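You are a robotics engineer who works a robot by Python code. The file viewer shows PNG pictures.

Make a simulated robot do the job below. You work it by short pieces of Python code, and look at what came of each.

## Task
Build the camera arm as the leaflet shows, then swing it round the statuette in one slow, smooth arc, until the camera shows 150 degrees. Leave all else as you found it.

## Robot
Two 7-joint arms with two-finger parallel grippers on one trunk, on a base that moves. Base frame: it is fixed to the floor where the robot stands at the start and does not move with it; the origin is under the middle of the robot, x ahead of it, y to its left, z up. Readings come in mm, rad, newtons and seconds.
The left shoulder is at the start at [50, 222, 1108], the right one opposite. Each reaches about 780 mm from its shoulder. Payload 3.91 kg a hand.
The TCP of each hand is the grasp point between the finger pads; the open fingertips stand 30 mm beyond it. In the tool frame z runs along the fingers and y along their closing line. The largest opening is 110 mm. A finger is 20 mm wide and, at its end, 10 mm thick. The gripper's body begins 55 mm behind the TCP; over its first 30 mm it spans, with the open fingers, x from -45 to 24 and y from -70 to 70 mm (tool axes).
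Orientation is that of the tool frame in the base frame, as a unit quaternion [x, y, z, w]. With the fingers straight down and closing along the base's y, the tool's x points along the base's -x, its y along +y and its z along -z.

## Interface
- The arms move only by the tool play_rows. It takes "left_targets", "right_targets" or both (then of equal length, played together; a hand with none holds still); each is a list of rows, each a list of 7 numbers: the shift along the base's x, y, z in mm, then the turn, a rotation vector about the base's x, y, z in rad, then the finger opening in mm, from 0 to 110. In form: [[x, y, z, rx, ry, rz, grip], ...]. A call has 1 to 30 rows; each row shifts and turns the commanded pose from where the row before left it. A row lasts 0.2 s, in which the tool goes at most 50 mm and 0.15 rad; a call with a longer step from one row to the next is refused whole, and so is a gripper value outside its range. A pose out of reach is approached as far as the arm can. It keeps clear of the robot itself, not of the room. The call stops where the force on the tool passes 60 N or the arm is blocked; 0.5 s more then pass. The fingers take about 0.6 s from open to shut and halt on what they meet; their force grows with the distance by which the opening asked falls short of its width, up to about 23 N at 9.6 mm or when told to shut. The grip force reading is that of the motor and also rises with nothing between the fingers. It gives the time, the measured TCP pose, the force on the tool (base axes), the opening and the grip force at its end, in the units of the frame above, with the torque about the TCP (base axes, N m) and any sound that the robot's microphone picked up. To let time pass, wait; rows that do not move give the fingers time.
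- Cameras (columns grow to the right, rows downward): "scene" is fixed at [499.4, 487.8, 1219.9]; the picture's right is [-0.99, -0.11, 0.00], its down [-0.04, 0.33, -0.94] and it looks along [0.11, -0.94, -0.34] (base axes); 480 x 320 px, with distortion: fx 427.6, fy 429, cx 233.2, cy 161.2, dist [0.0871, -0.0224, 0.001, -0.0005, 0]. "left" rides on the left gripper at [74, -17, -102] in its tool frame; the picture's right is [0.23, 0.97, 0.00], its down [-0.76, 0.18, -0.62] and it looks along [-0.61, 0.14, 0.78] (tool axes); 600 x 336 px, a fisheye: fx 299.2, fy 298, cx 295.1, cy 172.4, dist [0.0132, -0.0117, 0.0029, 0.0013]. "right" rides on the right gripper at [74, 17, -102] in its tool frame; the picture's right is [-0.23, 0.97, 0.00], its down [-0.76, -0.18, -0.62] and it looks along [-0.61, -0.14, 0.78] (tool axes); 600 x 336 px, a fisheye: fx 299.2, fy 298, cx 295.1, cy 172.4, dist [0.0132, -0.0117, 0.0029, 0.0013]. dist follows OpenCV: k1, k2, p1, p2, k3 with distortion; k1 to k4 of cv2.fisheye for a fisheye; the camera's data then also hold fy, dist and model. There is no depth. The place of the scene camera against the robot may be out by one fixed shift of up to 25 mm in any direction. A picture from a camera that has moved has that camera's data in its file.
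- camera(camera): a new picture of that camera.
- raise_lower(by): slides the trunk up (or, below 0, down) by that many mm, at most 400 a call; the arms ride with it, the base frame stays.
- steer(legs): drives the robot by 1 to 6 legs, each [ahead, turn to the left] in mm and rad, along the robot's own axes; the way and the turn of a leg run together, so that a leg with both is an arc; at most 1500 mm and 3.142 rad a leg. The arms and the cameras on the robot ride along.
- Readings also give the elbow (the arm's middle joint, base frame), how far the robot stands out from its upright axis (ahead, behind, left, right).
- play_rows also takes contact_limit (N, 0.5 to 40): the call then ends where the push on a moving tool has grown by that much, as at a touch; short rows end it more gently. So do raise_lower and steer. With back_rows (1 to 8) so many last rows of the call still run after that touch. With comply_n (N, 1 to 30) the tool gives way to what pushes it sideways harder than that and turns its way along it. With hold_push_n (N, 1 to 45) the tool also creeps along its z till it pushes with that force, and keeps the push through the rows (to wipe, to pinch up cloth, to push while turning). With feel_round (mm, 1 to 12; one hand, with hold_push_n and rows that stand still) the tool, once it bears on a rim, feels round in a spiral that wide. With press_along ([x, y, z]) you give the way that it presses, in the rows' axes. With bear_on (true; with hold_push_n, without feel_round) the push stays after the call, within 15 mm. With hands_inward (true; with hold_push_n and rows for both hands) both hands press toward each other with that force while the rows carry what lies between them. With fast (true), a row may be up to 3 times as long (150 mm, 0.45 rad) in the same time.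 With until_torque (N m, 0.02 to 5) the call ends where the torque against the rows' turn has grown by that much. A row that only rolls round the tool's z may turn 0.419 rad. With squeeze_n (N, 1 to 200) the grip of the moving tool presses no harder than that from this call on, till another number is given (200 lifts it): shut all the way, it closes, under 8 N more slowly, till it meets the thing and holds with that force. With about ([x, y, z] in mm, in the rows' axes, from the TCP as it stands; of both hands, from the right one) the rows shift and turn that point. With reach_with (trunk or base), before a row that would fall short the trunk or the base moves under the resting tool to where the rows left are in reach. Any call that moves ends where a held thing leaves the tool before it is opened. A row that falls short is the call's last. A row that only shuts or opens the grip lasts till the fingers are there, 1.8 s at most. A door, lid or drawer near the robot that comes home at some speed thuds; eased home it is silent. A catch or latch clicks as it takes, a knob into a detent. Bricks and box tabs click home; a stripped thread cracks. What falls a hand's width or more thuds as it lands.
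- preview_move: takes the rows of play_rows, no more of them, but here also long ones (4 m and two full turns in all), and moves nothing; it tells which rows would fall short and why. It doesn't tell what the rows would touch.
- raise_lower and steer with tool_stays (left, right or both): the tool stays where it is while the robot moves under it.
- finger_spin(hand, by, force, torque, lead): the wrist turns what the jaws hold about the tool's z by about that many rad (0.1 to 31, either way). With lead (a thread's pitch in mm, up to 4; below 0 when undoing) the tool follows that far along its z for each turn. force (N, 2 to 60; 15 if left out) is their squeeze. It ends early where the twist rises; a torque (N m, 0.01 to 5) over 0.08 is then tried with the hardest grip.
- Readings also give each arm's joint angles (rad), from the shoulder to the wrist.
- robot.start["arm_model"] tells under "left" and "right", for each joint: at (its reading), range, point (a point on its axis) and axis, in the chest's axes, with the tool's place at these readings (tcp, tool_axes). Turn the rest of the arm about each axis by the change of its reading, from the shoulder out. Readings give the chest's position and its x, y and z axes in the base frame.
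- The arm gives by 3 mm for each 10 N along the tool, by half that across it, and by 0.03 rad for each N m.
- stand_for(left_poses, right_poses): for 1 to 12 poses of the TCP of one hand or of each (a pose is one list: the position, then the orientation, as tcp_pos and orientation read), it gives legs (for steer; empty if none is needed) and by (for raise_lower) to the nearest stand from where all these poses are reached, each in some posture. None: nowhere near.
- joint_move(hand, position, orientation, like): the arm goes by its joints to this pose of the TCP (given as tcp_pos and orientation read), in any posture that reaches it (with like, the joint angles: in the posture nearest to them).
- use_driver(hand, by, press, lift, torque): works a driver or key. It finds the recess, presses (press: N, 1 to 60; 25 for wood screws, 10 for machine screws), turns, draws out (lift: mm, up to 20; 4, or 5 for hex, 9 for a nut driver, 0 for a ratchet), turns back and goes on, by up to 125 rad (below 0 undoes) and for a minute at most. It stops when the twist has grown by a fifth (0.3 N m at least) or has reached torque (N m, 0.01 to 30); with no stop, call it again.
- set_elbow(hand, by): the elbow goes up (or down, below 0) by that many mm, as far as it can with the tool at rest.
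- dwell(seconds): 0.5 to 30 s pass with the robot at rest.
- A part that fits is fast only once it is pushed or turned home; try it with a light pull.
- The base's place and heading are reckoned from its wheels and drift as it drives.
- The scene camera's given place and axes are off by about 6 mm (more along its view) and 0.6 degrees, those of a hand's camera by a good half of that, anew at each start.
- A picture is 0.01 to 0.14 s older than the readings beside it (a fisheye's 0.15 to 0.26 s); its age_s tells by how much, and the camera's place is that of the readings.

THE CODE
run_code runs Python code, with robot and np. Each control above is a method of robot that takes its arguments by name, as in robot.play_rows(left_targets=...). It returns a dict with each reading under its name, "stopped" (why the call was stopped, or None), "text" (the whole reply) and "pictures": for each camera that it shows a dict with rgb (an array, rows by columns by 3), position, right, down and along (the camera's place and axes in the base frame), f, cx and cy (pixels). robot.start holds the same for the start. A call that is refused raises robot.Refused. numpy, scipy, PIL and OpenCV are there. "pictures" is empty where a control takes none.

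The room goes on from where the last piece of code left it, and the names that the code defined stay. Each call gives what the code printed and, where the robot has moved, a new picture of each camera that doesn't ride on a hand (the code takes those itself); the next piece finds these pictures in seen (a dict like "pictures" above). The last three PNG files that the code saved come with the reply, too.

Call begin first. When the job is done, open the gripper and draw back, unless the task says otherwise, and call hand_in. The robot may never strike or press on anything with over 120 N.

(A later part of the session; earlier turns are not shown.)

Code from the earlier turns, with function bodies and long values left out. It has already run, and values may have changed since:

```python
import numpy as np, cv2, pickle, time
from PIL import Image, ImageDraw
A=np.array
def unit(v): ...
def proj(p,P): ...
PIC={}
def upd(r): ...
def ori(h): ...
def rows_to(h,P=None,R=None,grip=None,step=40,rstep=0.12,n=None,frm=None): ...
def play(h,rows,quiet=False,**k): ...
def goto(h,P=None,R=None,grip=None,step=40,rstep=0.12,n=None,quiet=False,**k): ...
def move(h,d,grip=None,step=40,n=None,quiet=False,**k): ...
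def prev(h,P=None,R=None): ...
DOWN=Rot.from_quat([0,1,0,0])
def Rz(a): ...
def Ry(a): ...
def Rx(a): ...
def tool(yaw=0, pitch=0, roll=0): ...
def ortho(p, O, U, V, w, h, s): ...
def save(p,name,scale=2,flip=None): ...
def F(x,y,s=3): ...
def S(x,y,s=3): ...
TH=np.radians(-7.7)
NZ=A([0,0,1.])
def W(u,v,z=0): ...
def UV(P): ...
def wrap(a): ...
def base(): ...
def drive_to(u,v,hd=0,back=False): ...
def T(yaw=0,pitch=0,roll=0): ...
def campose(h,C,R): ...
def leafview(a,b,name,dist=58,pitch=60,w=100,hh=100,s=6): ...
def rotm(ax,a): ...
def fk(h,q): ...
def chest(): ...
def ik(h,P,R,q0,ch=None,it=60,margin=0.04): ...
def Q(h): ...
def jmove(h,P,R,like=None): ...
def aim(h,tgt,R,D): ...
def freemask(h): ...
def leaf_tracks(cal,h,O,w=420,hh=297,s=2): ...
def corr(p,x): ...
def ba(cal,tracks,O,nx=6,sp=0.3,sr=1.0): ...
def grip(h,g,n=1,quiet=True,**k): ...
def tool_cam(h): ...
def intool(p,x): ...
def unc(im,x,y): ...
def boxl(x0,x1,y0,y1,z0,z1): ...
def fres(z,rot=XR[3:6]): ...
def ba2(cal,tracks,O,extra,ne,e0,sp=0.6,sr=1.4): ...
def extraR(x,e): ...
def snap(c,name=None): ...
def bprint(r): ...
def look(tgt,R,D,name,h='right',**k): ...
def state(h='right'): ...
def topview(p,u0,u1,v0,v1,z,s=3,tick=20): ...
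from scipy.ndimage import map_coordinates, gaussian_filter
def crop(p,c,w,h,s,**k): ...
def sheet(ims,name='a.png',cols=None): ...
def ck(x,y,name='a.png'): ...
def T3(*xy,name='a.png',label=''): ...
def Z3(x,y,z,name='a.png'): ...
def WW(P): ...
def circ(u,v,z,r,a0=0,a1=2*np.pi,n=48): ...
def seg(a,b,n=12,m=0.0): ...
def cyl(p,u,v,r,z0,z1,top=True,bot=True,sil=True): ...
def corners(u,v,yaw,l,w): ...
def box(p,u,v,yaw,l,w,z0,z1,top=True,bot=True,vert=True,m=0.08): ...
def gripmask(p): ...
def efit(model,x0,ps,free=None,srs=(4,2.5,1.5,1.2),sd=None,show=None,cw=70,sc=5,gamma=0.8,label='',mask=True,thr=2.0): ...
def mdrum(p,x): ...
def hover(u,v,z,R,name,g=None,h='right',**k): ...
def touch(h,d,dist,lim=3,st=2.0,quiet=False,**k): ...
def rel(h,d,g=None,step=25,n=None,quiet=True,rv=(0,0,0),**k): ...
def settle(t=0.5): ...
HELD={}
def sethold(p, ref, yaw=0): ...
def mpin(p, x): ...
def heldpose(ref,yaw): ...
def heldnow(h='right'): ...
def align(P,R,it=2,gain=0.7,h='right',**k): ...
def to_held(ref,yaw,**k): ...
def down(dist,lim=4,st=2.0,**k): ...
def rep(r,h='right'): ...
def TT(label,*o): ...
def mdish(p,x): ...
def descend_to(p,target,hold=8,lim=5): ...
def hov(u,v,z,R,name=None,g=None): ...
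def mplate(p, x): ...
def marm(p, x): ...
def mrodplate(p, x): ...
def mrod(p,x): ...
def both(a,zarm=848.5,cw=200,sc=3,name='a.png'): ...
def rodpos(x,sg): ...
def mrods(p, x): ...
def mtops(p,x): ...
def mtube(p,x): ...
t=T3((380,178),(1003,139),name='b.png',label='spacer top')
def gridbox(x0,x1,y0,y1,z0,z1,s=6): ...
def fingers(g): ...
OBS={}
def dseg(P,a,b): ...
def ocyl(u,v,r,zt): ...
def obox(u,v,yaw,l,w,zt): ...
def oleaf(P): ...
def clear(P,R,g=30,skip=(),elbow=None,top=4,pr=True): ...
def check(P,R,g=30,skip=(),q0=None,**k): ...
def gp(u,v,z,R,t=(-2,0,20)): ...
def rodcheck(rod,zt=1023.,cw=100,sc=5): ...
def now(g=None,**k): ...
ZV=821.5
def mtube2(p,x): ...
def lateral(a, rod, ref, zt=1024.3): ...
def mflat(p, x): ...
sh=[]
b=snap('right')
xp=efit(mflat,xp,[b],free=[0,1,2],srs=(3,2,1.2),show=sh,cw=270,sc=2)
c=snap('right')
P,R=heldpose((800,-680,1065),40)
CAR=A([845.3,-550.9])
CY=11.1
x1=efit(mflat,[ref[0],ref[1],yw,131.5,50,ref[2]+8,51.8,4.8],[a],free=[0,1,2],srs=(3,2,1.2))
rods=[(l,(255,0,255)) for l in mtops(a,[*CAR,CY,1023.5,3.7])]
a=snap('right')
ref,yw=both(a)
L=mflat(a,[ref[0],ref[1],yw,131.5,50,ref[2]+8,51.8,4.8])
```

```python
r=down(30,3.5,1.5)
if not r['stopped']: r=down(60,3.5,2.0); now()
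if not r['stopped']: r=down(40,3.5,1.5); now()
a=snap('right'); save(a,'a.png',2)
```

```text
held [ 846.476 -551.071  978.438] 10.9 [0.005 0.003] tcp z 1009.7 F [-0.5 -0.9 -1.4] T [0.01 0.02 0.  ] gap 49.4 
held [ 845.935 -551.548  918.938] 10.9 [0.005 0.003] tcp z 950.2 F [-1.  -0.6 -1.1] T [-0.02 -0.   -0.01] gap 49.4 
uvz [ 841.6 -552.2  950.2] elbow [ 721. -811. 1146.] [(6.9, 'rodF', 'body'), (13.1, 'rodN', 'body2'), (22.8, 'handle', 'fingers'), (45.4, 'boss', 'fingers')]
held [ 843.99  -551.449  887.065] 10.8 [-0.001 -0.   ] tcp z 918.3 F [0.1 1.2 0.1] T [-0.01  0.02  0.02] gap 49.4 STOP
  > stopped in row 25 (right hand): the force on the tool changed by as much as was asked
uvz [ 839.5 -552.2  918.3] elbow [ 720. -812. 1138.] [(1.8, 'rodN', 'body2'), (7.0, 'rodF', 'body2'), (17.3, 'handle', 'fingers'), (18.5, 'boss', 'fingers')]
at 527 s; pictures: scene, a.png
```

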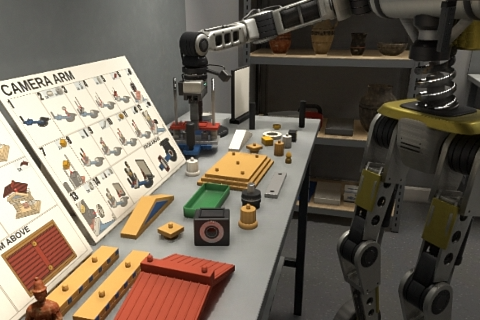

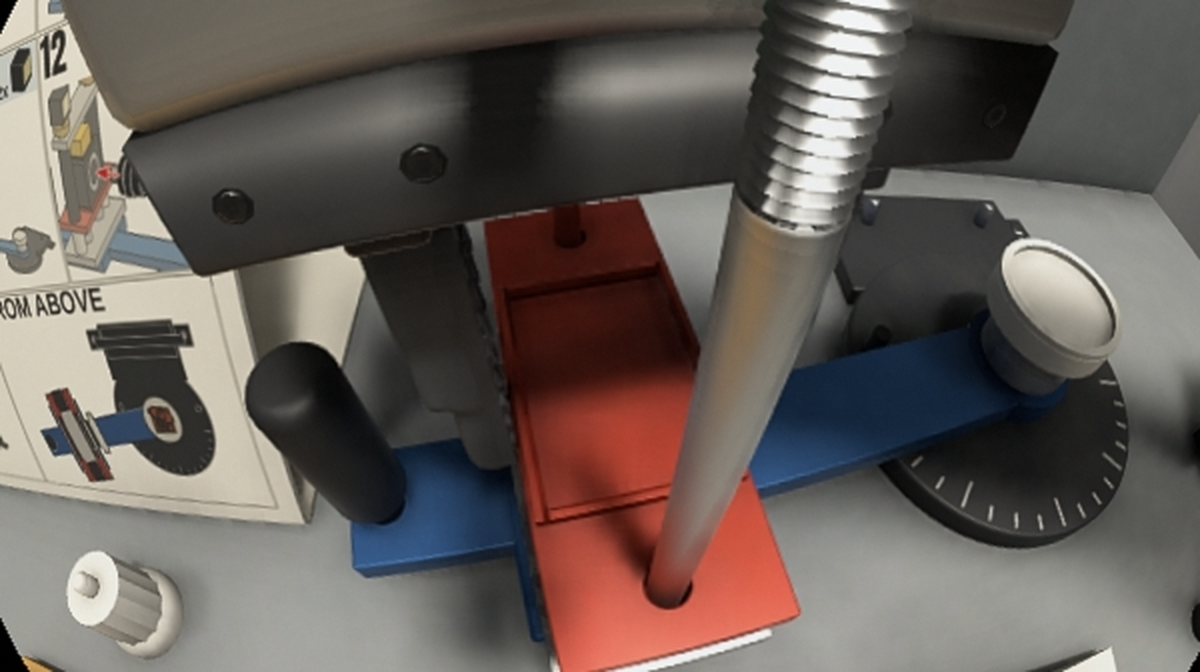

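```python
PIC['thread']=a
ref,yw=both(a); rn=A(rodpos([ref[0],ref[1],yw],-1)); cc=UV(a['position']); d=unit(cc[:2]-rn); n=A([-d[1],d[0]])
im=ortho(a,W(*(rn+3.5*d-8*n),1025),W(*n,0),-NZ,16,45,14); Image.fromarray(im).save('a.png')
prof=im[:,90:134].mean((1,2)); seg_=prof[14*12:14*31]; seg_=seg_-gaussian_filter(seg_,14); f=np.abs(np.fft.rfft(seg_*np.hanning(len(seg_)),8192)); print('pitch',8192/f[100:].argmax().__add__(100)/14)
grip('right',62,3); r=rel('right',[0,0,150],n=30,contact_limit=4); now()
```

```text
pitch 1.2165132165132166
uvz [ 840.9 -551.4 1066.1] elbow [ 730. -814. 1194.] [(46.6, 'rodN', 'fingers'), (53.0, 'rodF', 'fingers'), (105.6, 'leaflet', 'fingers'), (118.0, 'handle', 'fingers')]
at 535 s; pictures: scene, a.png
```

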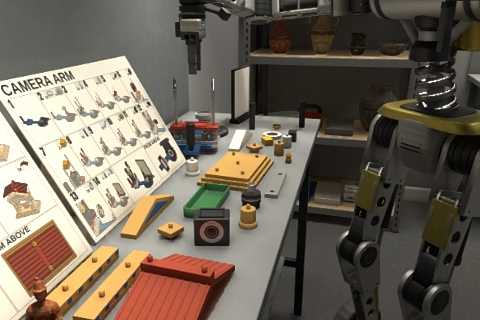

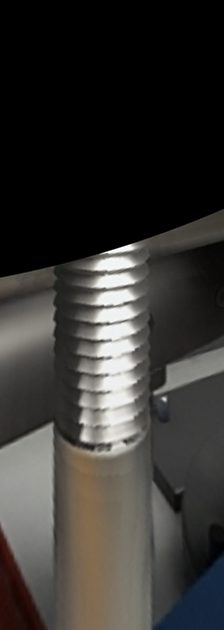

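```python
def carry_pose(z=1100,ahead=330,right=400):
    b=base(); c,s=np.cos(b[2]),np.sin(b[2]); return A([b[0]+ahead*c+right*s,b[1]+ahead*s-right*c,z])
def go_base(v,hd,u=None):
    b=base(); cur=UV([b[0],b[1],0]); legs=[]
    if abs(v-cur[1])>15:
        du=0 if u is None else u-cur[0]; dv=v-cur[1]; a=np.pi/2-np.arctan(du/dv)
        legs+=[[0,float(wrap(TH+a-b[2]))],[float(np.sign(dv)*np.hypot(du,dv)),0],[0,float(np.radians(hd)-a)]]
    else: legs=[[0,float(wrap(TH+np.radians(hd)-b[2]))]]
    legs=[l for l in legs if abs(l[0])>1 or abs(l[1])>0.004]
    r=upd(robot.steer(legs=legs)); bprint(r); return r
goto('right',W(840,-560,1100),T(11,0),quiet=True); goto('right',carry_pose(),T(-20,0),quiet=True,grip=110); state()
go_base(-480,90); state()
ps=[hover(640,-90,1000,T(0,0),'K0'),hover(620,-130,985,T(90,10),'K1'),hover(655,-50,985,T(-50,5),'K2')]; state()
sheet([crop(p,proj(p,W(635,-100,845))[0],200,150,3,gamma=0.6) for p in ps]); save(ps[0],'b.png',2)
```

```text
uvz [ 758.813 -729.709 1102.4  ] q [ 1.213  1.545 -1.002  2.042  1.663 -1.763  1.655] elbow [ 667.749 -997.324 1232.2  ] chest z 1234.3
base uv [ 238.453 -482.905] hd 90.66 None stands [402.0, 293.0, 568.0, 580.0]
uvz [ 636.744 -146.304 1103.4  ] q [ 1.213  1.543 -1.     2.04   1.663 -1.766  1.651] elbow [ 757.261 -403.274 1234.8  ] chest z 1234.7
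uvz [657.085 -49.708 985.3  ] q [ 1.086  1.194 -1.129  1.592  1.368 -1.642  2.817] elbow [ 729.641 -314.676 1179.7  ] chest z 1232.6
at 551 s; pictures: scene, a.png, b.png
```

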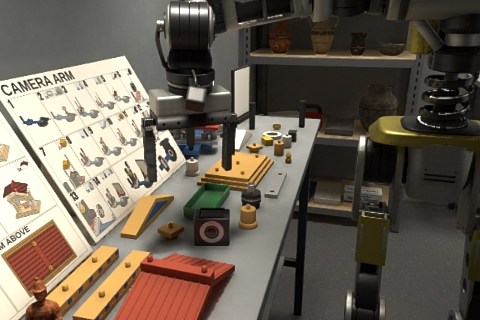

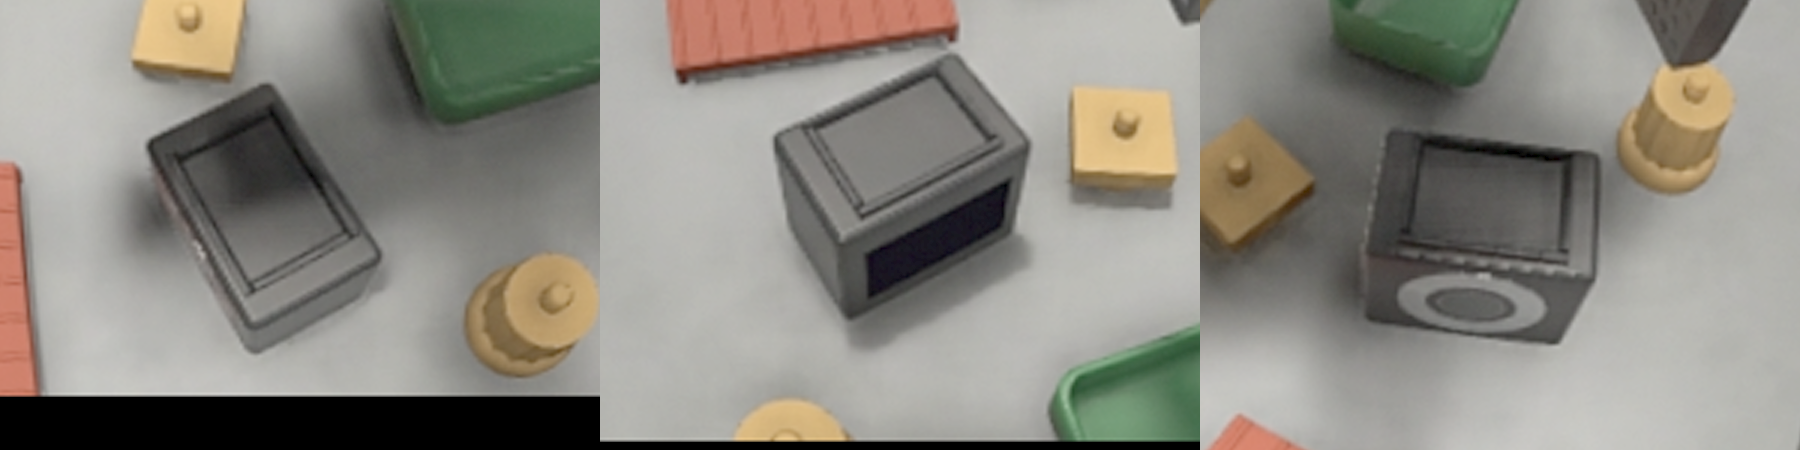

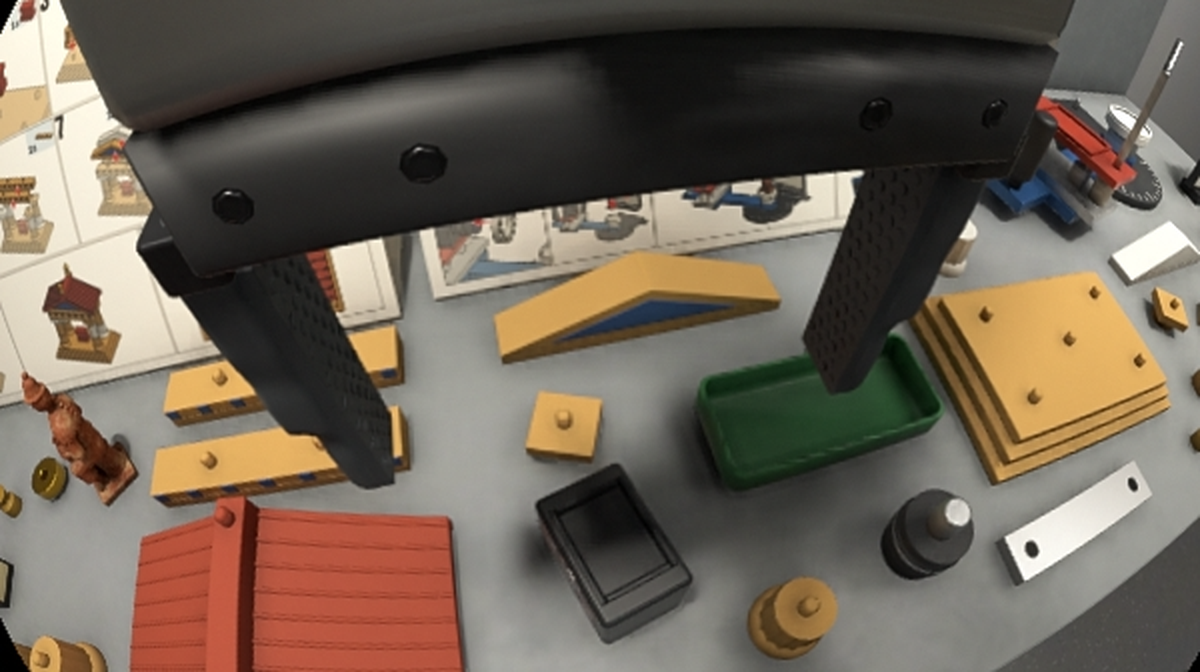

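```python
c1=T3((148,145),(947,55),(1369,250),label='far-left'); c2=T3((269,84),(1029,142),(1389,131),label='far-right'); c3=T3((380,256),(840,240),(1599,154),label='near-right'); c4=T3((250,324),(775,137),(1593,276),label='near-left')
m=(c1+c2+c3+c4)/4; d=(c1+c2-c3-c4)/2; yw=np.degrees(np.arctan2(d[1],d[0])); print(m,yw,np.linalg.norm(d),np.linalg.norm(c1+c4-c2-c3)/2)
def mbox(p,x): return box(p,x[0],x[1],x[2],x[3],x[4],x[5],x[6],m=0.12)
sh=[]; xk=efit(mbox,[m[0],m[1],yw,60,37,ZV,m[2]],ps,free=[0,1,2,3,4,6],srs=(3,2,1.2),show=sh,cw=110,sc=4,gamma=0.6); sheet(sh)
qs=[hover(585,-215,935,T(90,20),'N0'),hover(640,-185,940,T(-120,20),'N1')]; state()
sheet([crop(p,proj(p,W(598,-218,845))[0],110,110,6,gamma=0.6) for p in qs],'b.png')
```

```text
far-left [658.506 -64.399 871.639] err 1.1
far-right [669.888 -99.46  871.261] err 1.3
near-right [ 615.225 -115.547  872.126] err 1.3
near-left [605.462 -80.443 871.767] err 1.2
[637.27  -89.962 871.698] 16.610956878356788 56.2011446057293 36.64098311377327
 [637.5  -90.23  15.73  57.92  37.1  821.5  872.32] med 0.39
uvz [ 641.624 -183.889  940.   ] q [ 0.735  1.471 -1.073  1.831  1.677 -1.494 -2.3  ] elbow [ 753.417 -389.767 1207.6  ] chest z 1236.3
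at 561 s; pictures: scene, a.png, b.png
```

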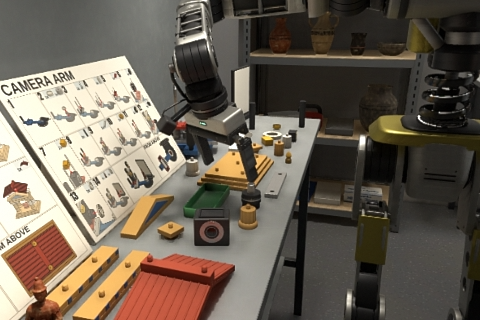

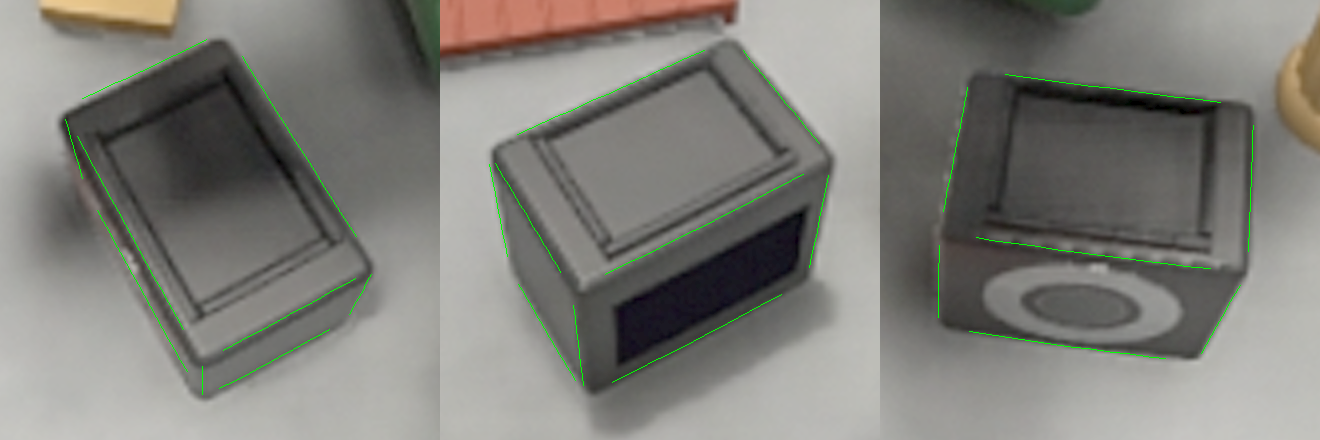

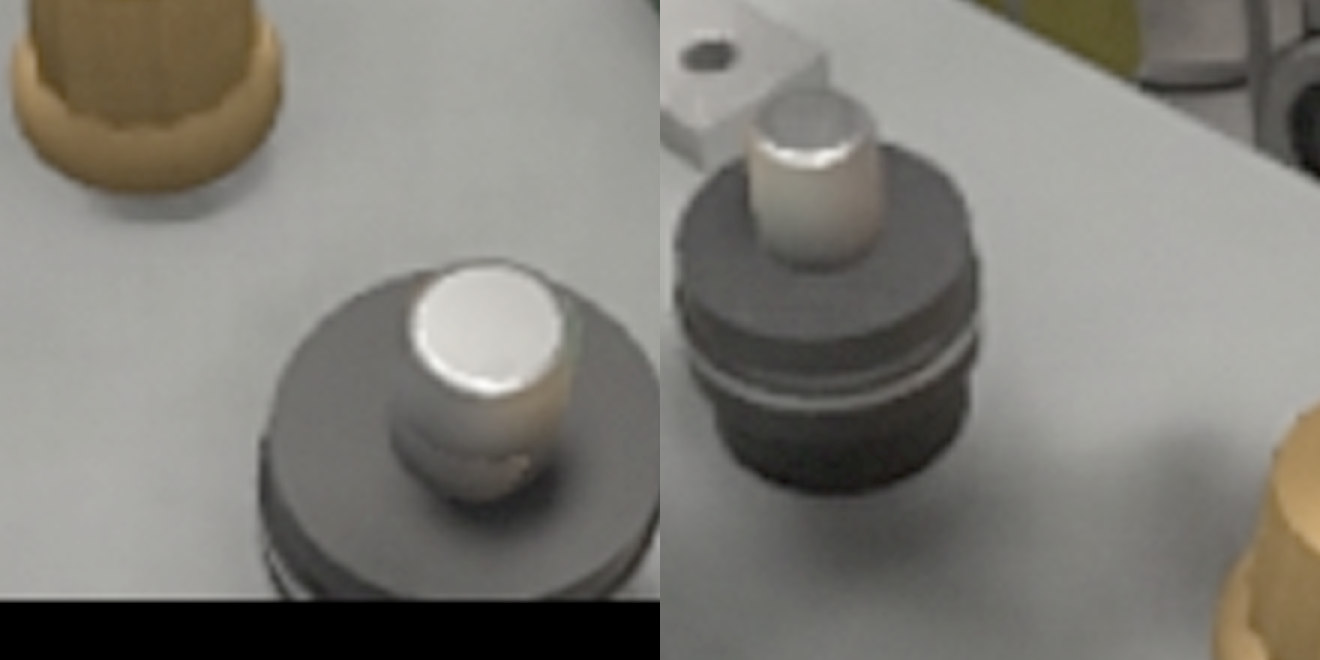

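```python
KS=ps
R=T(196,0); d=A([np.cos(np.radians(16)),np.sin(np.radians(16))]); g=xk[:2]+5*d
goto('right',W(640,-150,990),T(215,0),quiet=True,grip=62)
a=hov(g[0],g[1],935,R); state(); sh=[]
xk=efit(mbox,xk,KS+[a],free=[0,1,2,3,4,6],srs=(2,1.5,1.2))
x1=efit(mbox,xk,[a],free=[0,1,2],srs=(3,2,1.2),show=sh,cw=150,sc=4,gamma=0.6); sheet(sh)
```

```text
uvz [641.66  -88.626 935.3  ] q [ 0.782  1.297 -1.005  1.765  1.34  -1.415 -1.414] elbow [ 742.312 -352.418 1176.1  ] chest z 1236.2
 [637.66 -90.2   15.58  57.93  37.28 821.5  872.22] med 0.32
 [637.73 -90.15  15.56  57.93  37.28 821.5  872.22] med 0.18
at 566 s; pictures: scene, a.png
```

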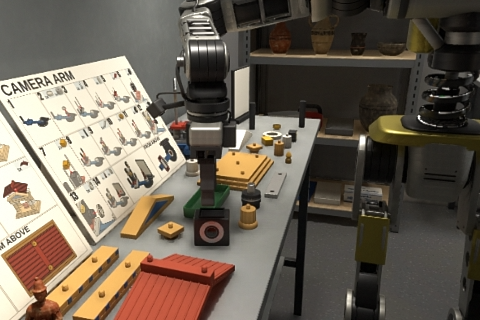

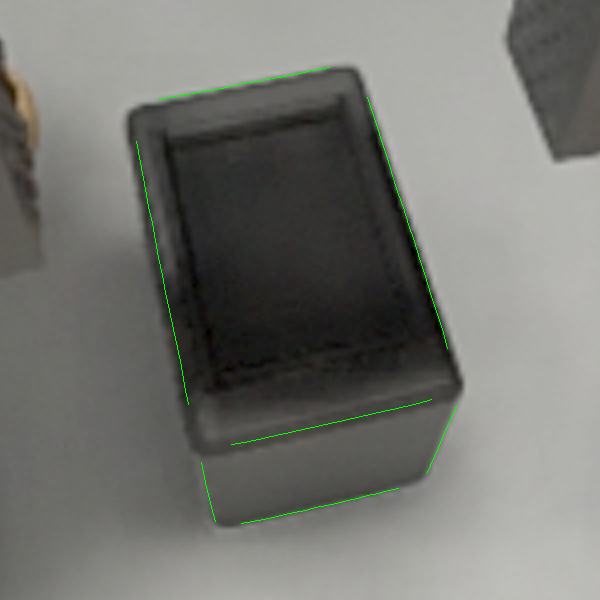

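```python
g=x1[:2]+5*d+A([d[1],-d[0]])*0.4
r=descend_to(a,(g[0],g[1],880)); r=grip('right',0,4,quiet=False); settle()
b=snap('right'); sh=[]
def mbox2(p,x): # silhouette-ish edges only: far top edge, near bottom edge, near verticals
    C=A(corners(x[0],x[1],x[2],x[3],x[4])); cc=UV(p['position'])[:2]; mids=[(C[i]+C[(i+1)%4])/2 for i in range(4)]
    ends=[i for i in range(4) if abs(np.linalg.norm(C[i]-C[(i+1)%4])-x[4])<1e-6]
    ends.sort(key=lambda i:np.linalg.norm(mids[i]-cc)); n_,f_=ends
    L=lambda i,z:seg(list(C[i])+[z],list(C[(i+1)%4])+[z],16,0.15)
    return [L(f_,x[6]),L(n_,x[5])]+[seg(list(C[i])+[x[5]],list(C[i])+[x[6]],10,0.12) for i in (n_,(n_+1)%4)]
x2=efit(mbox2,x1,[b],free=[0,1,3,4],srs=(4,3,2,1.2),show=sh,cw=180,sc=3,gamma=0.5,mask=False)
print('in tool',b['R'].inv().apply(W(x2[0],x2[1],ZV)-b['tcp']),b['R'].inv().apply(W(x1[0],x1[1],ZV)-b['tcp']))
sheet(sh)
```

```text
corr [  1.35    0.539 -54.445]
at [642.113 -86.748 880.4  ] tz [ 0.    -0.006 -1.   ] F [-0.9, -0.3, 0.0]
right pos [ 624.4 -171.7  880.3] z [ 0.    -0.004 -1.   ] y [ 0.142 -0.99   0.004] F [0.7, -0.3, 0.2] T [-0.04, 0.01, 0.03] gap 40.2 gf 22.7
  > right joints allow a turn about the tool's z of: [4.363, -1.571]
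 [638.29 -90.37  15.56  57.36  37.29 821.5  872.22] med 0.17
in tool [-4.702  0.143 59.037] [-5.174 -0.219 59.037]
at 571 s; pictures: scene, a.png
```

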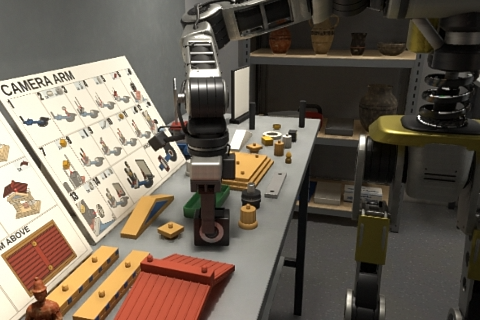

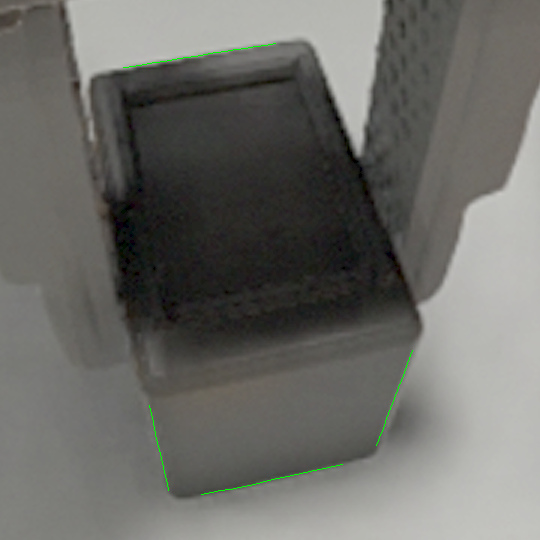

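```python
HELD['t']=A([-4.9,0.0,59.0]); HELD['R']=DOWN.inv()
def sethold_aligned(t,p,yawpart):
    HELD['t']=A(t,float); M=(Rz(7.7)*p['R']*DOWN.inv()).as_matrix(); yt=np.degrees(np.arctan2(M[1,0],M[0,0])); HELD['R']=p['R'].inv()*Rz(yt+yawpart-7.7)
sethold_aligned([-4.9,0,59],b,0)
rel('right',[0,0,50],step=15); rep(settle())
goto('right',W(640,-130,1030),T(120,0),quiet=True); goto('right',carry_pose(1110),T(45,0),quiet=True)
go_base(-685,45,u=245); state()
goto('right',W(800,-620,1115),T(40,0),quiet=True)
ps=[hover(845,-505,1115,T(70,0),'M0'),hover(880,-545,1115,T(11,0),'M1'),hover(850,-590,1115,T(-50,0),'M2')]; state()
sheet([crop(p,proj(p,W(*CAR,895))[0],150,140,4,gamma=0.8,lines=mflat(p,[*CAR,CY,131.5,50,894.5,51.8,4.8])) for p in ps])
```

```text
held [639.234 -90.462 871.1  ] -164.2 [-0.    -0.001] tcp z 930.1 F [ 1.4 -0.1 -2.2] T [-0.01 -0.03 -0.01] gap 40.2 
base uv [ 242.843 -681.81 ] hd 45.06 None stands [384.0, 293.0, 568.0, 580.0]
uvz [ 757.188 -733.36  1110.8  ] q [ 0.92   1.555 -0.682  2.065  1.677 -1.789  1.307] elbow [ 665.044 -999.708 1236.7  ] chest z 1235.9
uvz [ 850.178 -589.705 1113.9  ] q [ 1.457  0.96  -1.159  1.41   1.452 -1.878  2.079] elbow [ 734.506 -836.529 1219.6  ] chest z 1233.2
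at 591 s; pictures: scene, a.png
```

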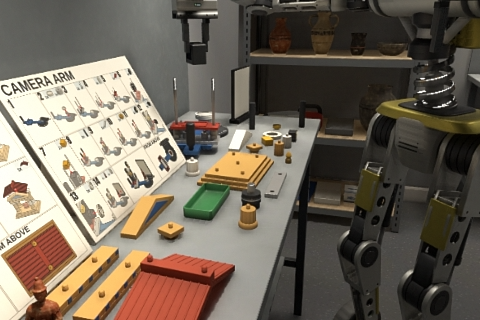

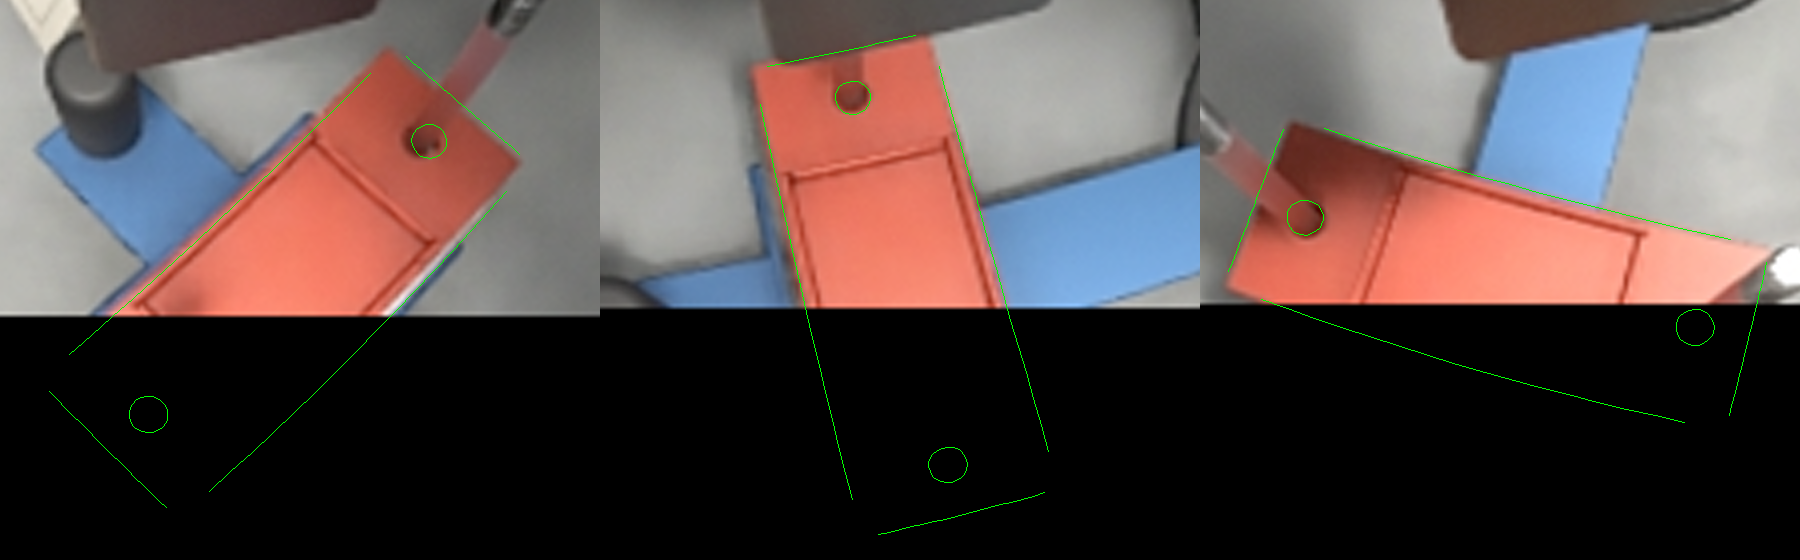

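```python
x0=[*CAR,CY,131.5,50,894.5,51.8,4.8]
xr=efit(mflat,x0,ps,free=[0,1,2],srs=(3,2,1.2))
for p in ps: efit(mflat,xr,[p],free=[0,1,2],srs=(2,1.5,1.2))
goto('right',W(845,-555,1115),T(11,0),quiet=True)
to_held((xr[0],xr[1],1040),xr[2],step=20); to_held((xr[0],xr[1],945),xr[2],step=20,contact_limit=4); settle(); now()
a=snap('right'); ref,yw=both(a); print(ref,yw); sh=[]
def mnear(p,x):
    c,s=np.cos(np.radians(x[2])),np.sin(np.radians(x[2])); Pq=lambda a,b:[x[0]+c*a-s*b,x[1]+s*a+c*b,x[5]]
    return [seg(Pq(-63,25),Pq(-15,25),20),seg(Pq(-63,-25),Pq(-15,-25),20),seg(Pq(-65.75,-22),Pq(-65.75,22),20)]
x1=efit(mnear,xr,[a],free=[0,1,2],srs=(3,2,1.2))
hb=mbox2(a,[ref[0],ref[1],yw,57.4,37.3,ref[2],ref[2]+50.7])
sheet([crop(a,proj(a,W(x1[0]-30,x1[1],920))[0],150,150,5,lines=mnear(a,x1)+[(l,(255,0,255)) for l in hb],gamma=0.7)])
```

```text
[ 844.15 -550.91   11.68  131.5    50.    894.5    51.8     4.8 ] med 0.27
 [ 844.14 -551.08   13.48  131.5    50.    894.5    51.8     4.8 ] med 0.18
 [ 844.3  -550.84   11.04  131.5    50.    894.5    51.8     4.8 ] med 0.19
 [ 844.58 -550.57   11.26  131.5    50.    894.5    51.8     4.8 ] med 0.17
held [ 845.113 -549.855 1039.921] 11.712907288327688 [-0.003 -0.002]
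held [ 843.572 -550.249  944.33 ] 12.056756443550578 [-0.005 -0.001]
uvz [ 838.5 -551.6 1003.1] elbow [ 728. -817. 1183.] [(36.4, 'rodN', 'fingers'), (36.7, 'rodF', 'body'), (60.0, 'handle', 'fingers'), (79.8, 'leaflet', 'body')]
[ 843.292 -550.897  945.69 ] 12.161711923140832
 [ 844.09 -550.16   11.37  131.5    50.    894.5    51.8     4.8 ] med 0.19
at 602 s; pictures: scene, a.png
```

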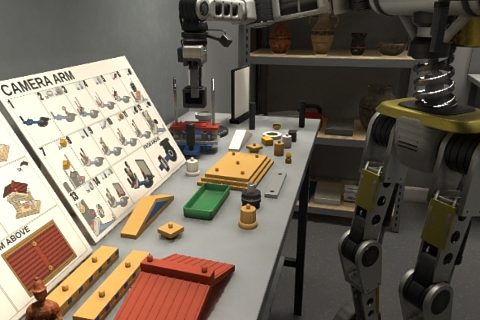

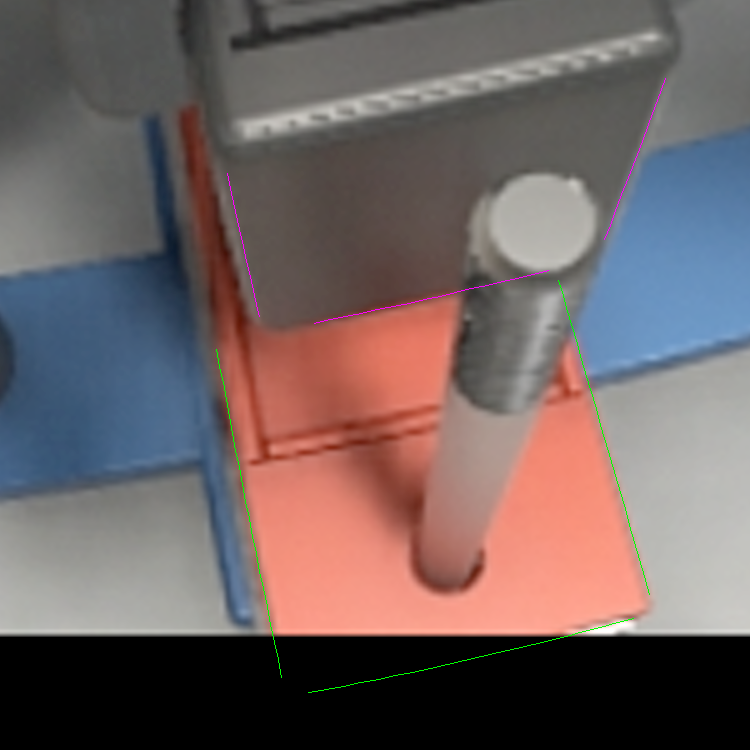

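```python
rel('right',W(0.8,0.7,-8),rv=[0,0,np.radians(-0.9)]); r=down(33,3,3); settle()
a=snap('right'); ref,yw=both(a); print(ref,yw); x1=efit(mnear,xr,[a],free=[0,1,2],srs=(3,2,1.2))
d=x1[:2]-ref[:2]
if np.linalg.norm(d)>0.5: rel('right',W(d[0],d[1],0)*0.8)
r=down(16,4,1.0)
a=snap('right'); ref,yw=both(a); hb=mbox2(a,[ref[0],ref[1],yw,57.4,37.3,ref[2],ref[2]+50.7])
sheet([crop(a,proj(a,W(x1[0]-30,x1[1],905))[0],130,100,5,gamma=0.7)])
```

```text
held [ 844.013 -550.65   903.82 ] 11.3 [-0.003 -0.002] tcp z 962.8 F [ 0.  -0.2 -1.3] T [-0.02  0.04  0.03] gap 40.2 
[ 844.843 -550.252  903.383] 11.291747584181469
 [ 844.89 -550.2    10.56  131.5    50.    894.5    51.8     4.8 ] med 0.25
held [ 845.683 -549.599  895.921] 11.3 [-0.003 -0.004] tcp z 954.9 F [0.5 0.3 0.4] T [0.05 0.11 0.  ] gap 40.2 STOP
  > heard: snap
  > stopped in row 12 (right hand): the force on the tool changed by as much as was asked
at 609 s; pictures: scene, a.png
```

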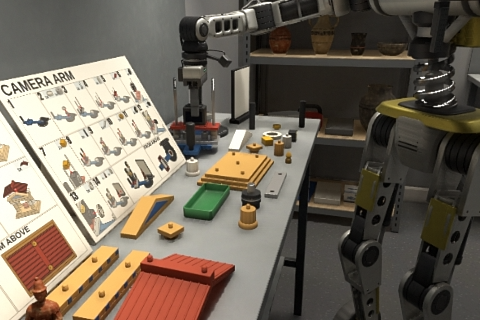

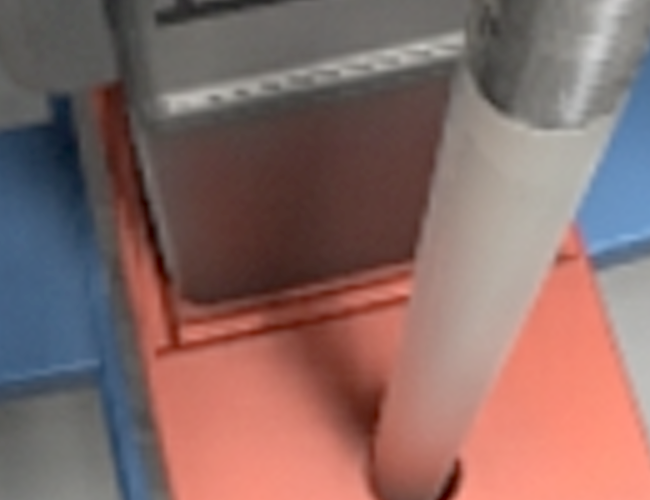

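```python
r=down(8,9,1.0)
grip('right',60,3); r=rel('right',[0,0,40],n=10,contact_limit=4); settle()
top=snap('right','camtop'); 
r=rel('right',[0,0,80],n=16,contact_limit=4)
OBS['cam']=obox(*CAR,11,60,41,951); OBS['red']=obox(*CAR,11,132,50,899)
goto('right',W(760,-620,1080),T(11,0),quiet=True)
ps=[hover(665,-665,960,T(0,0),'B0'),hover(665,-665,960,T(70,0),'B1')]; now()
sheet([crop(top,proj(top,W(*CAR,948))[0],140,140,4,gamma=0.6)]+[crop(p,proj(p,W(662,-660,835))[0],140,140,4,gamma=0.9) for p in ps])
```

```text
held [ 845.881 -549.572  895.921] 11.3 [-0.003 -0.004] tcp z 954.9 F [ 0.7 -0.3  0.2] T [0.03 0.04 0.  ] gap 40.2 STOP
  > stopped in row 7 (right hand): the force on the tool changed by as much as was asked
uvz [ 666.7 -664.1  959.5] elbow [ 693. -947. 1196.] [(57.9, 'cols', 'fingers'), (72.0, 'gable', 'fingers'), (92.4, 'rodN', 'body'), (109.3, 'table', 'fingers')]
at 625 s; pictures: scene, a.png
```

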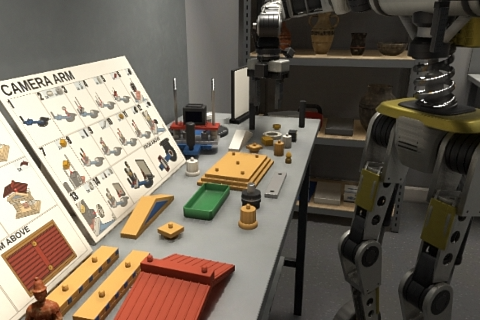

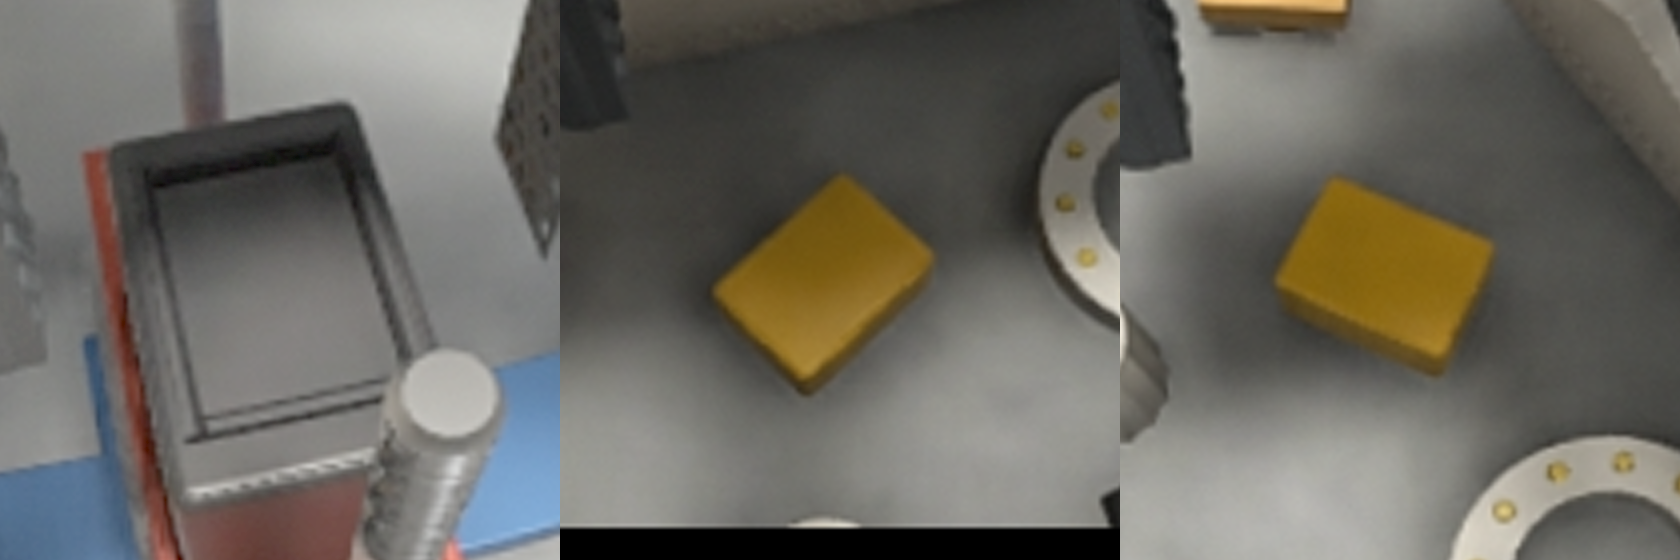

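```python
for xy in [(152,172),(331,138),(412,376),(200,417)]: print('recess',Z3(*xy,950.5))
c=[T3((843,174),(1493,243)),T3((935,256),(1447,349)),T3((802,371),(1276,282)),T3((713,291),(1335,177))]
m=np.mean(c,0); d=(c[0]+c[1]-c[2]-c[3])/2; yw=np.degrees(np.arctan2(d[1],d[0])); print(m,yw,np.linalg.norm(d))
sh=[]; xb=efit(mbox,[m[0],m[1],yw,36,26,ZV,m[2]],ps,free=[0,1,2,3,4,6],srs=(3,2,1.2),show=sh,cw=80,sc=5,gamma=0.8); sheet(sh)
```

```text
recess [ 861.755 -533.855  950.5  ]
recess [ 866.901 -559.602  950.5  ]
recess [ 828.807 -567.739  950.5  ]
recess [ 824.111 -540.683  950.5  ]
 [ 680.777 -665.707  840.122] err 0.7
 [ 661.033 -678.743  839.244] err 0.1
 [ 642.561 -649.857  840.577] err 1.8
 [ 662.981 -636.376  838.264] err 0.7
[ 661.838 -657.671  839.552] -58.07834427159388 34.29572250447236
 [ 662.02 -657.34  -57.64   35.12   25.21  821.5   840.55] med 0.28
at 625 s; pictures: a.png
```

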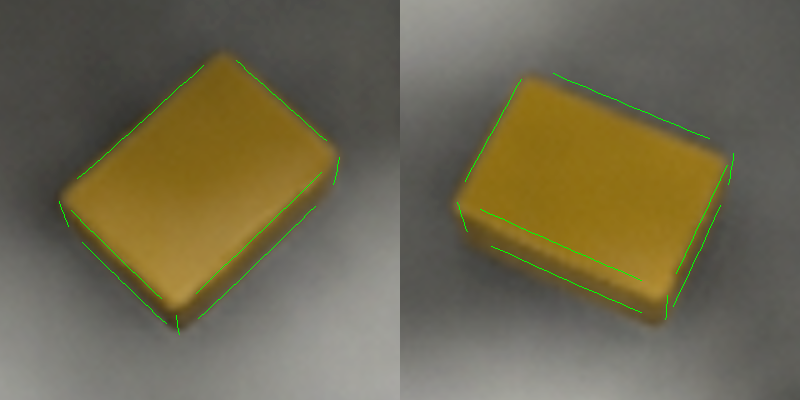

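```python
R=T(-58,0); a=hov(661.7,-657.5,900,R,g=44); now(skip=('table',)); sh=[]
x1=efit(mbox,[661.7,-657.5,-58,35.5,25.5,ZV,841],[a],free=[0,1,2],srs=(4,3,2,1.2),show=sh,cw=110,sc=4,gamma=0.8)
r=descend_to(a,(x1[0],x1[1],858)); r=grip('right',0,4,quiet=False); settle()
b=snap('right'); x2=efit(mbox2,x1,[b],free=[0,1,3,4],srs=(4,3,2,1.2),show=sh,cw=110,sc=4,gamma=0.7,mask=False); sheet(sh)
t=b['R'].inv().apply(W(x2[0],x2[1],ZV)-b['tcp']); print(t); sethold_aligned([t[0],0,t[2]],b,0)
```

```text
uvz [ 659.8 -657.1  900. ] elbow [ 692. -935. 1161.] [(7.5, 'cols', 'fingers'), (32.5, 'gable', 'fingers'), (91.3, 'rodN', 'body'), (92.4, 'red', 'body')]
 [ 662.73 -656.84  -58.17   35.5    25.5   821.5   841.  ] med 0.21
corr [  0.937   1.018 -43.376]
at [ 661.782 -656.147  857.4  ] tz [ 0.005 -0.003 -1.   ] F [0.1, -0.4, -0.1]
right pos [ 567.8 -738.9  857.2] z [ 0.005 -0.003 -1.   ] y [0.908 0.419 0.003] F [0.0, 0.2, -0.6] T [0.0, 0.02, 0.01] gap 25.4 gf 22.6
  > right joints allow a turn about the tool's z of: [0.175, -5.934]
Traceback (most recent call last):
  File "code92", line 5, in <module>
    b=snap('right'); x2=efit(mbox2,x1,[b],free=[0,1,3,4],srs=(4,3,2,1.2),show=sh,cw=110,sc=4,gamma=0.7,mask=False); sheet(sh)
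                        ~~~~^^^^^^^^^^^^^^^^^^^^^^^^^^^^^^^^^^^^^^^^^^^^^^^^^^^^^^^^^^^^^^^^^^^^^^^^^^^^^^^^^^^^^^
  File "code26", line 81, in efit
    s=least_squares(res,x[free],loss='cauchy',f_scale=max(0.35,sr/5),diff_step=None,x_scale=1.0,max_nfev=20); x[free]=s.x
  File "code26", line 76, in res
    P=np.vstack(model(p,xx))
                ~~~~~^^^^^^
  File "code86", line 8, in mbox2
    ends.sort(key=lambda i:np.linalg.norm(mids[i]-cc)); n_,f_=ends
                                                        ^^^^^
ValueError: not enough values to unpack (expected 2, got 0)
at 636 s; pictures: scene
```

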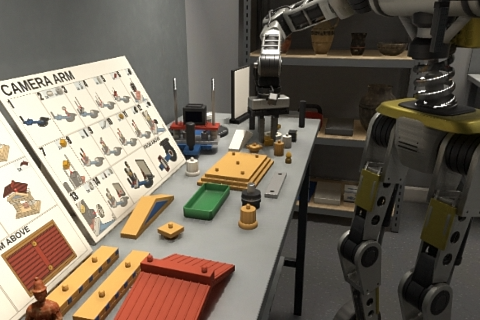

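```python
def mbox2(p,x):
    C=A(corners(x[0],x[1],x[2],x[3],x[4])); cc=UV(p['position'])[:2]; mids=[(C[i]+C[(i+1)%4])/2 for i in range(4)]
    n_,f_=sorted([1,3],key=lambda i:np.linalg.norm(mids[i]-cc))
    L=lambda i,z:seg(list(C[i])+[z],list(C[(i+1)%4])+[z],16,0.15)
    return [L(f_,x[6]),L(n_,x[5])]+[seg(list(C[i])+[x[5]],list(C[i])+[x[6]],10,0.12) for i in (n_,(n_+1)%4)]
sh=sh[:1]; x2=efit(mbox2,x1,[b],free=[0,1],srs=(3,2,1.2),show=sh,cw=110,sc=4,gamma=0.7,mask=False); sheet(sh)
t=b['R'].inv().apply(W(x2[0],x2[1],ZV)-b['tcp']); print(t); sethold_aligned([t[0],0,t[2]],b,0)
```

```text
[ 661.83 -656.51  -58.17   35.5    25.5   821.5   841.  ] med 0.18
[-0.354  0.158 36.62 ]
at 636 s; pictures: a.png
```

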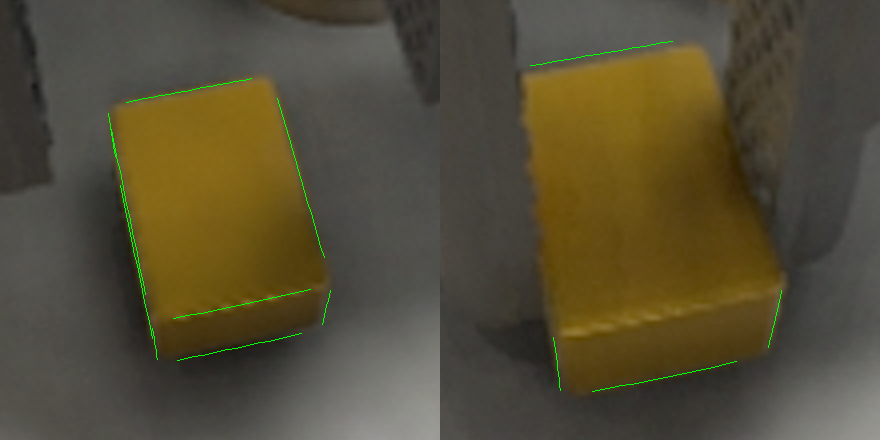

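```python
HELD['t'][0]=0.0
rel('right',[0,0,60],step=15); goto('right',W(690,-650,1085),T(0,0),quiet=True)
CAR=A([845.3,-550.3]); CY=11.2
to_held((*CAR,1045),CY,step=30); to_held((*CAR,975),CY,step=20,contact_limit=4); settle(); now()
a=snap('right'); ref,yw=both(a); print(ref,yw)
rc=lambda p:box(p,*CAR,CY,38.5,27,948,950.5,bot=False,vert=False,m=0)
sheet([crop(a,proj(a,W(CAR[0]-5,CAR[1],960))[0],120,130,5,gamma=0.7,lines=rc(a)+[(l,(255,0,255)) for l in mbox2(a,[ref[0],ref[1],yw,35.5,25.5,ref[2],ref[2]+19.5])]),crop(top,proj(top,W(*CAR,950))[0],120,130,5,gamma=0.7,lines=rc(top))])
```

```text
held [ 843.846 -549.129 1044.783] 11.369027060968643 [-0.004 -0.003]
held [ 846.02  -550.177  976.981] 11.482837555706435 [0.003 0.004]
uvz [ 846.  -550.  1013.7] elbow [ 730. -808. 1178.] [(32.6, 'cam', 'fingers'), (38.5, 'rodF', 'fingers'), (40.6, 'rodN', 'fingers'), (72.8, 'handle', 'fingers')]
[ 845.83  -550.702  976.463] 11.393597364808455
at 648 s; pictures: scene, a.png
```

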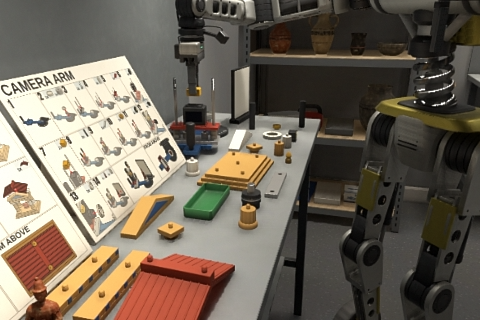

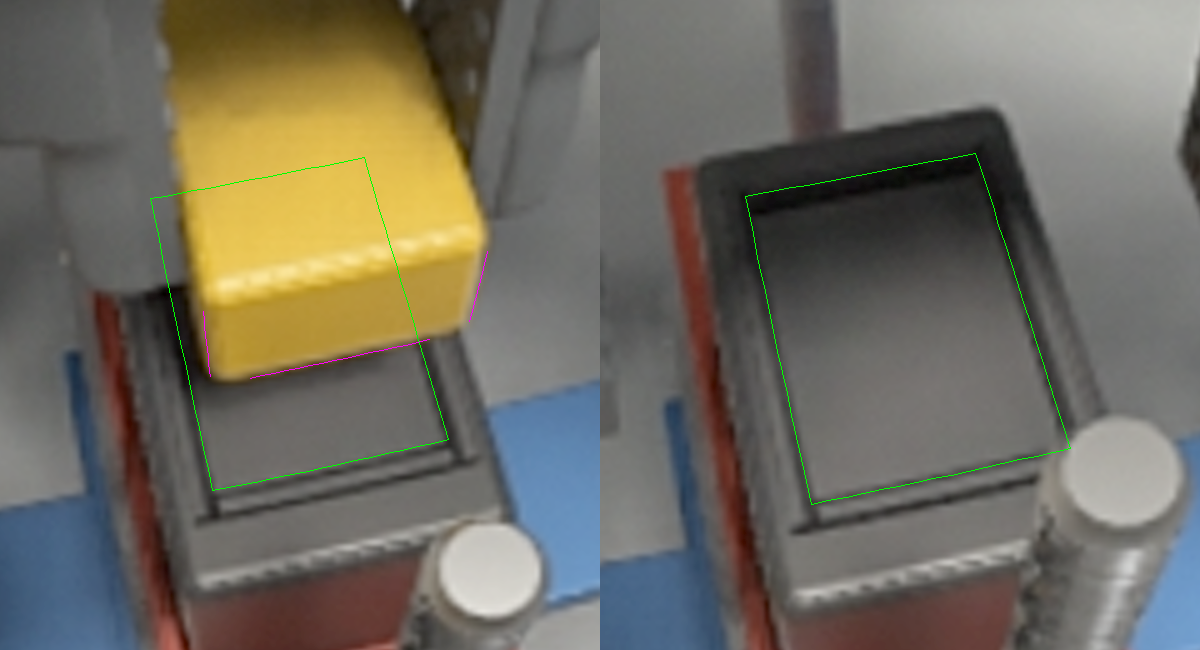

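```python
rel('right',W(-1.0,0,-12),n=2)
r=down(24,4,1.0)
a=snap('right'); sheet([crop(a,proj(a,W(CAR[0]-5,CAR[1],955))[0],120,110,5,gamma=0.7)])
```

```text
held [ 844.252 -548.496  946.581] 11.5 [0.001 0.004] tcp z 983.2 F [-0.3 -0.9  0. ] T [ 0.02 -0.04  0.  ] gap 25.4 STOP
  > heard: snap
  > stopped in row 20 (right hand): the force on the tool changed by as much as was asked
at 654 s; pictures: scene, a.png
```

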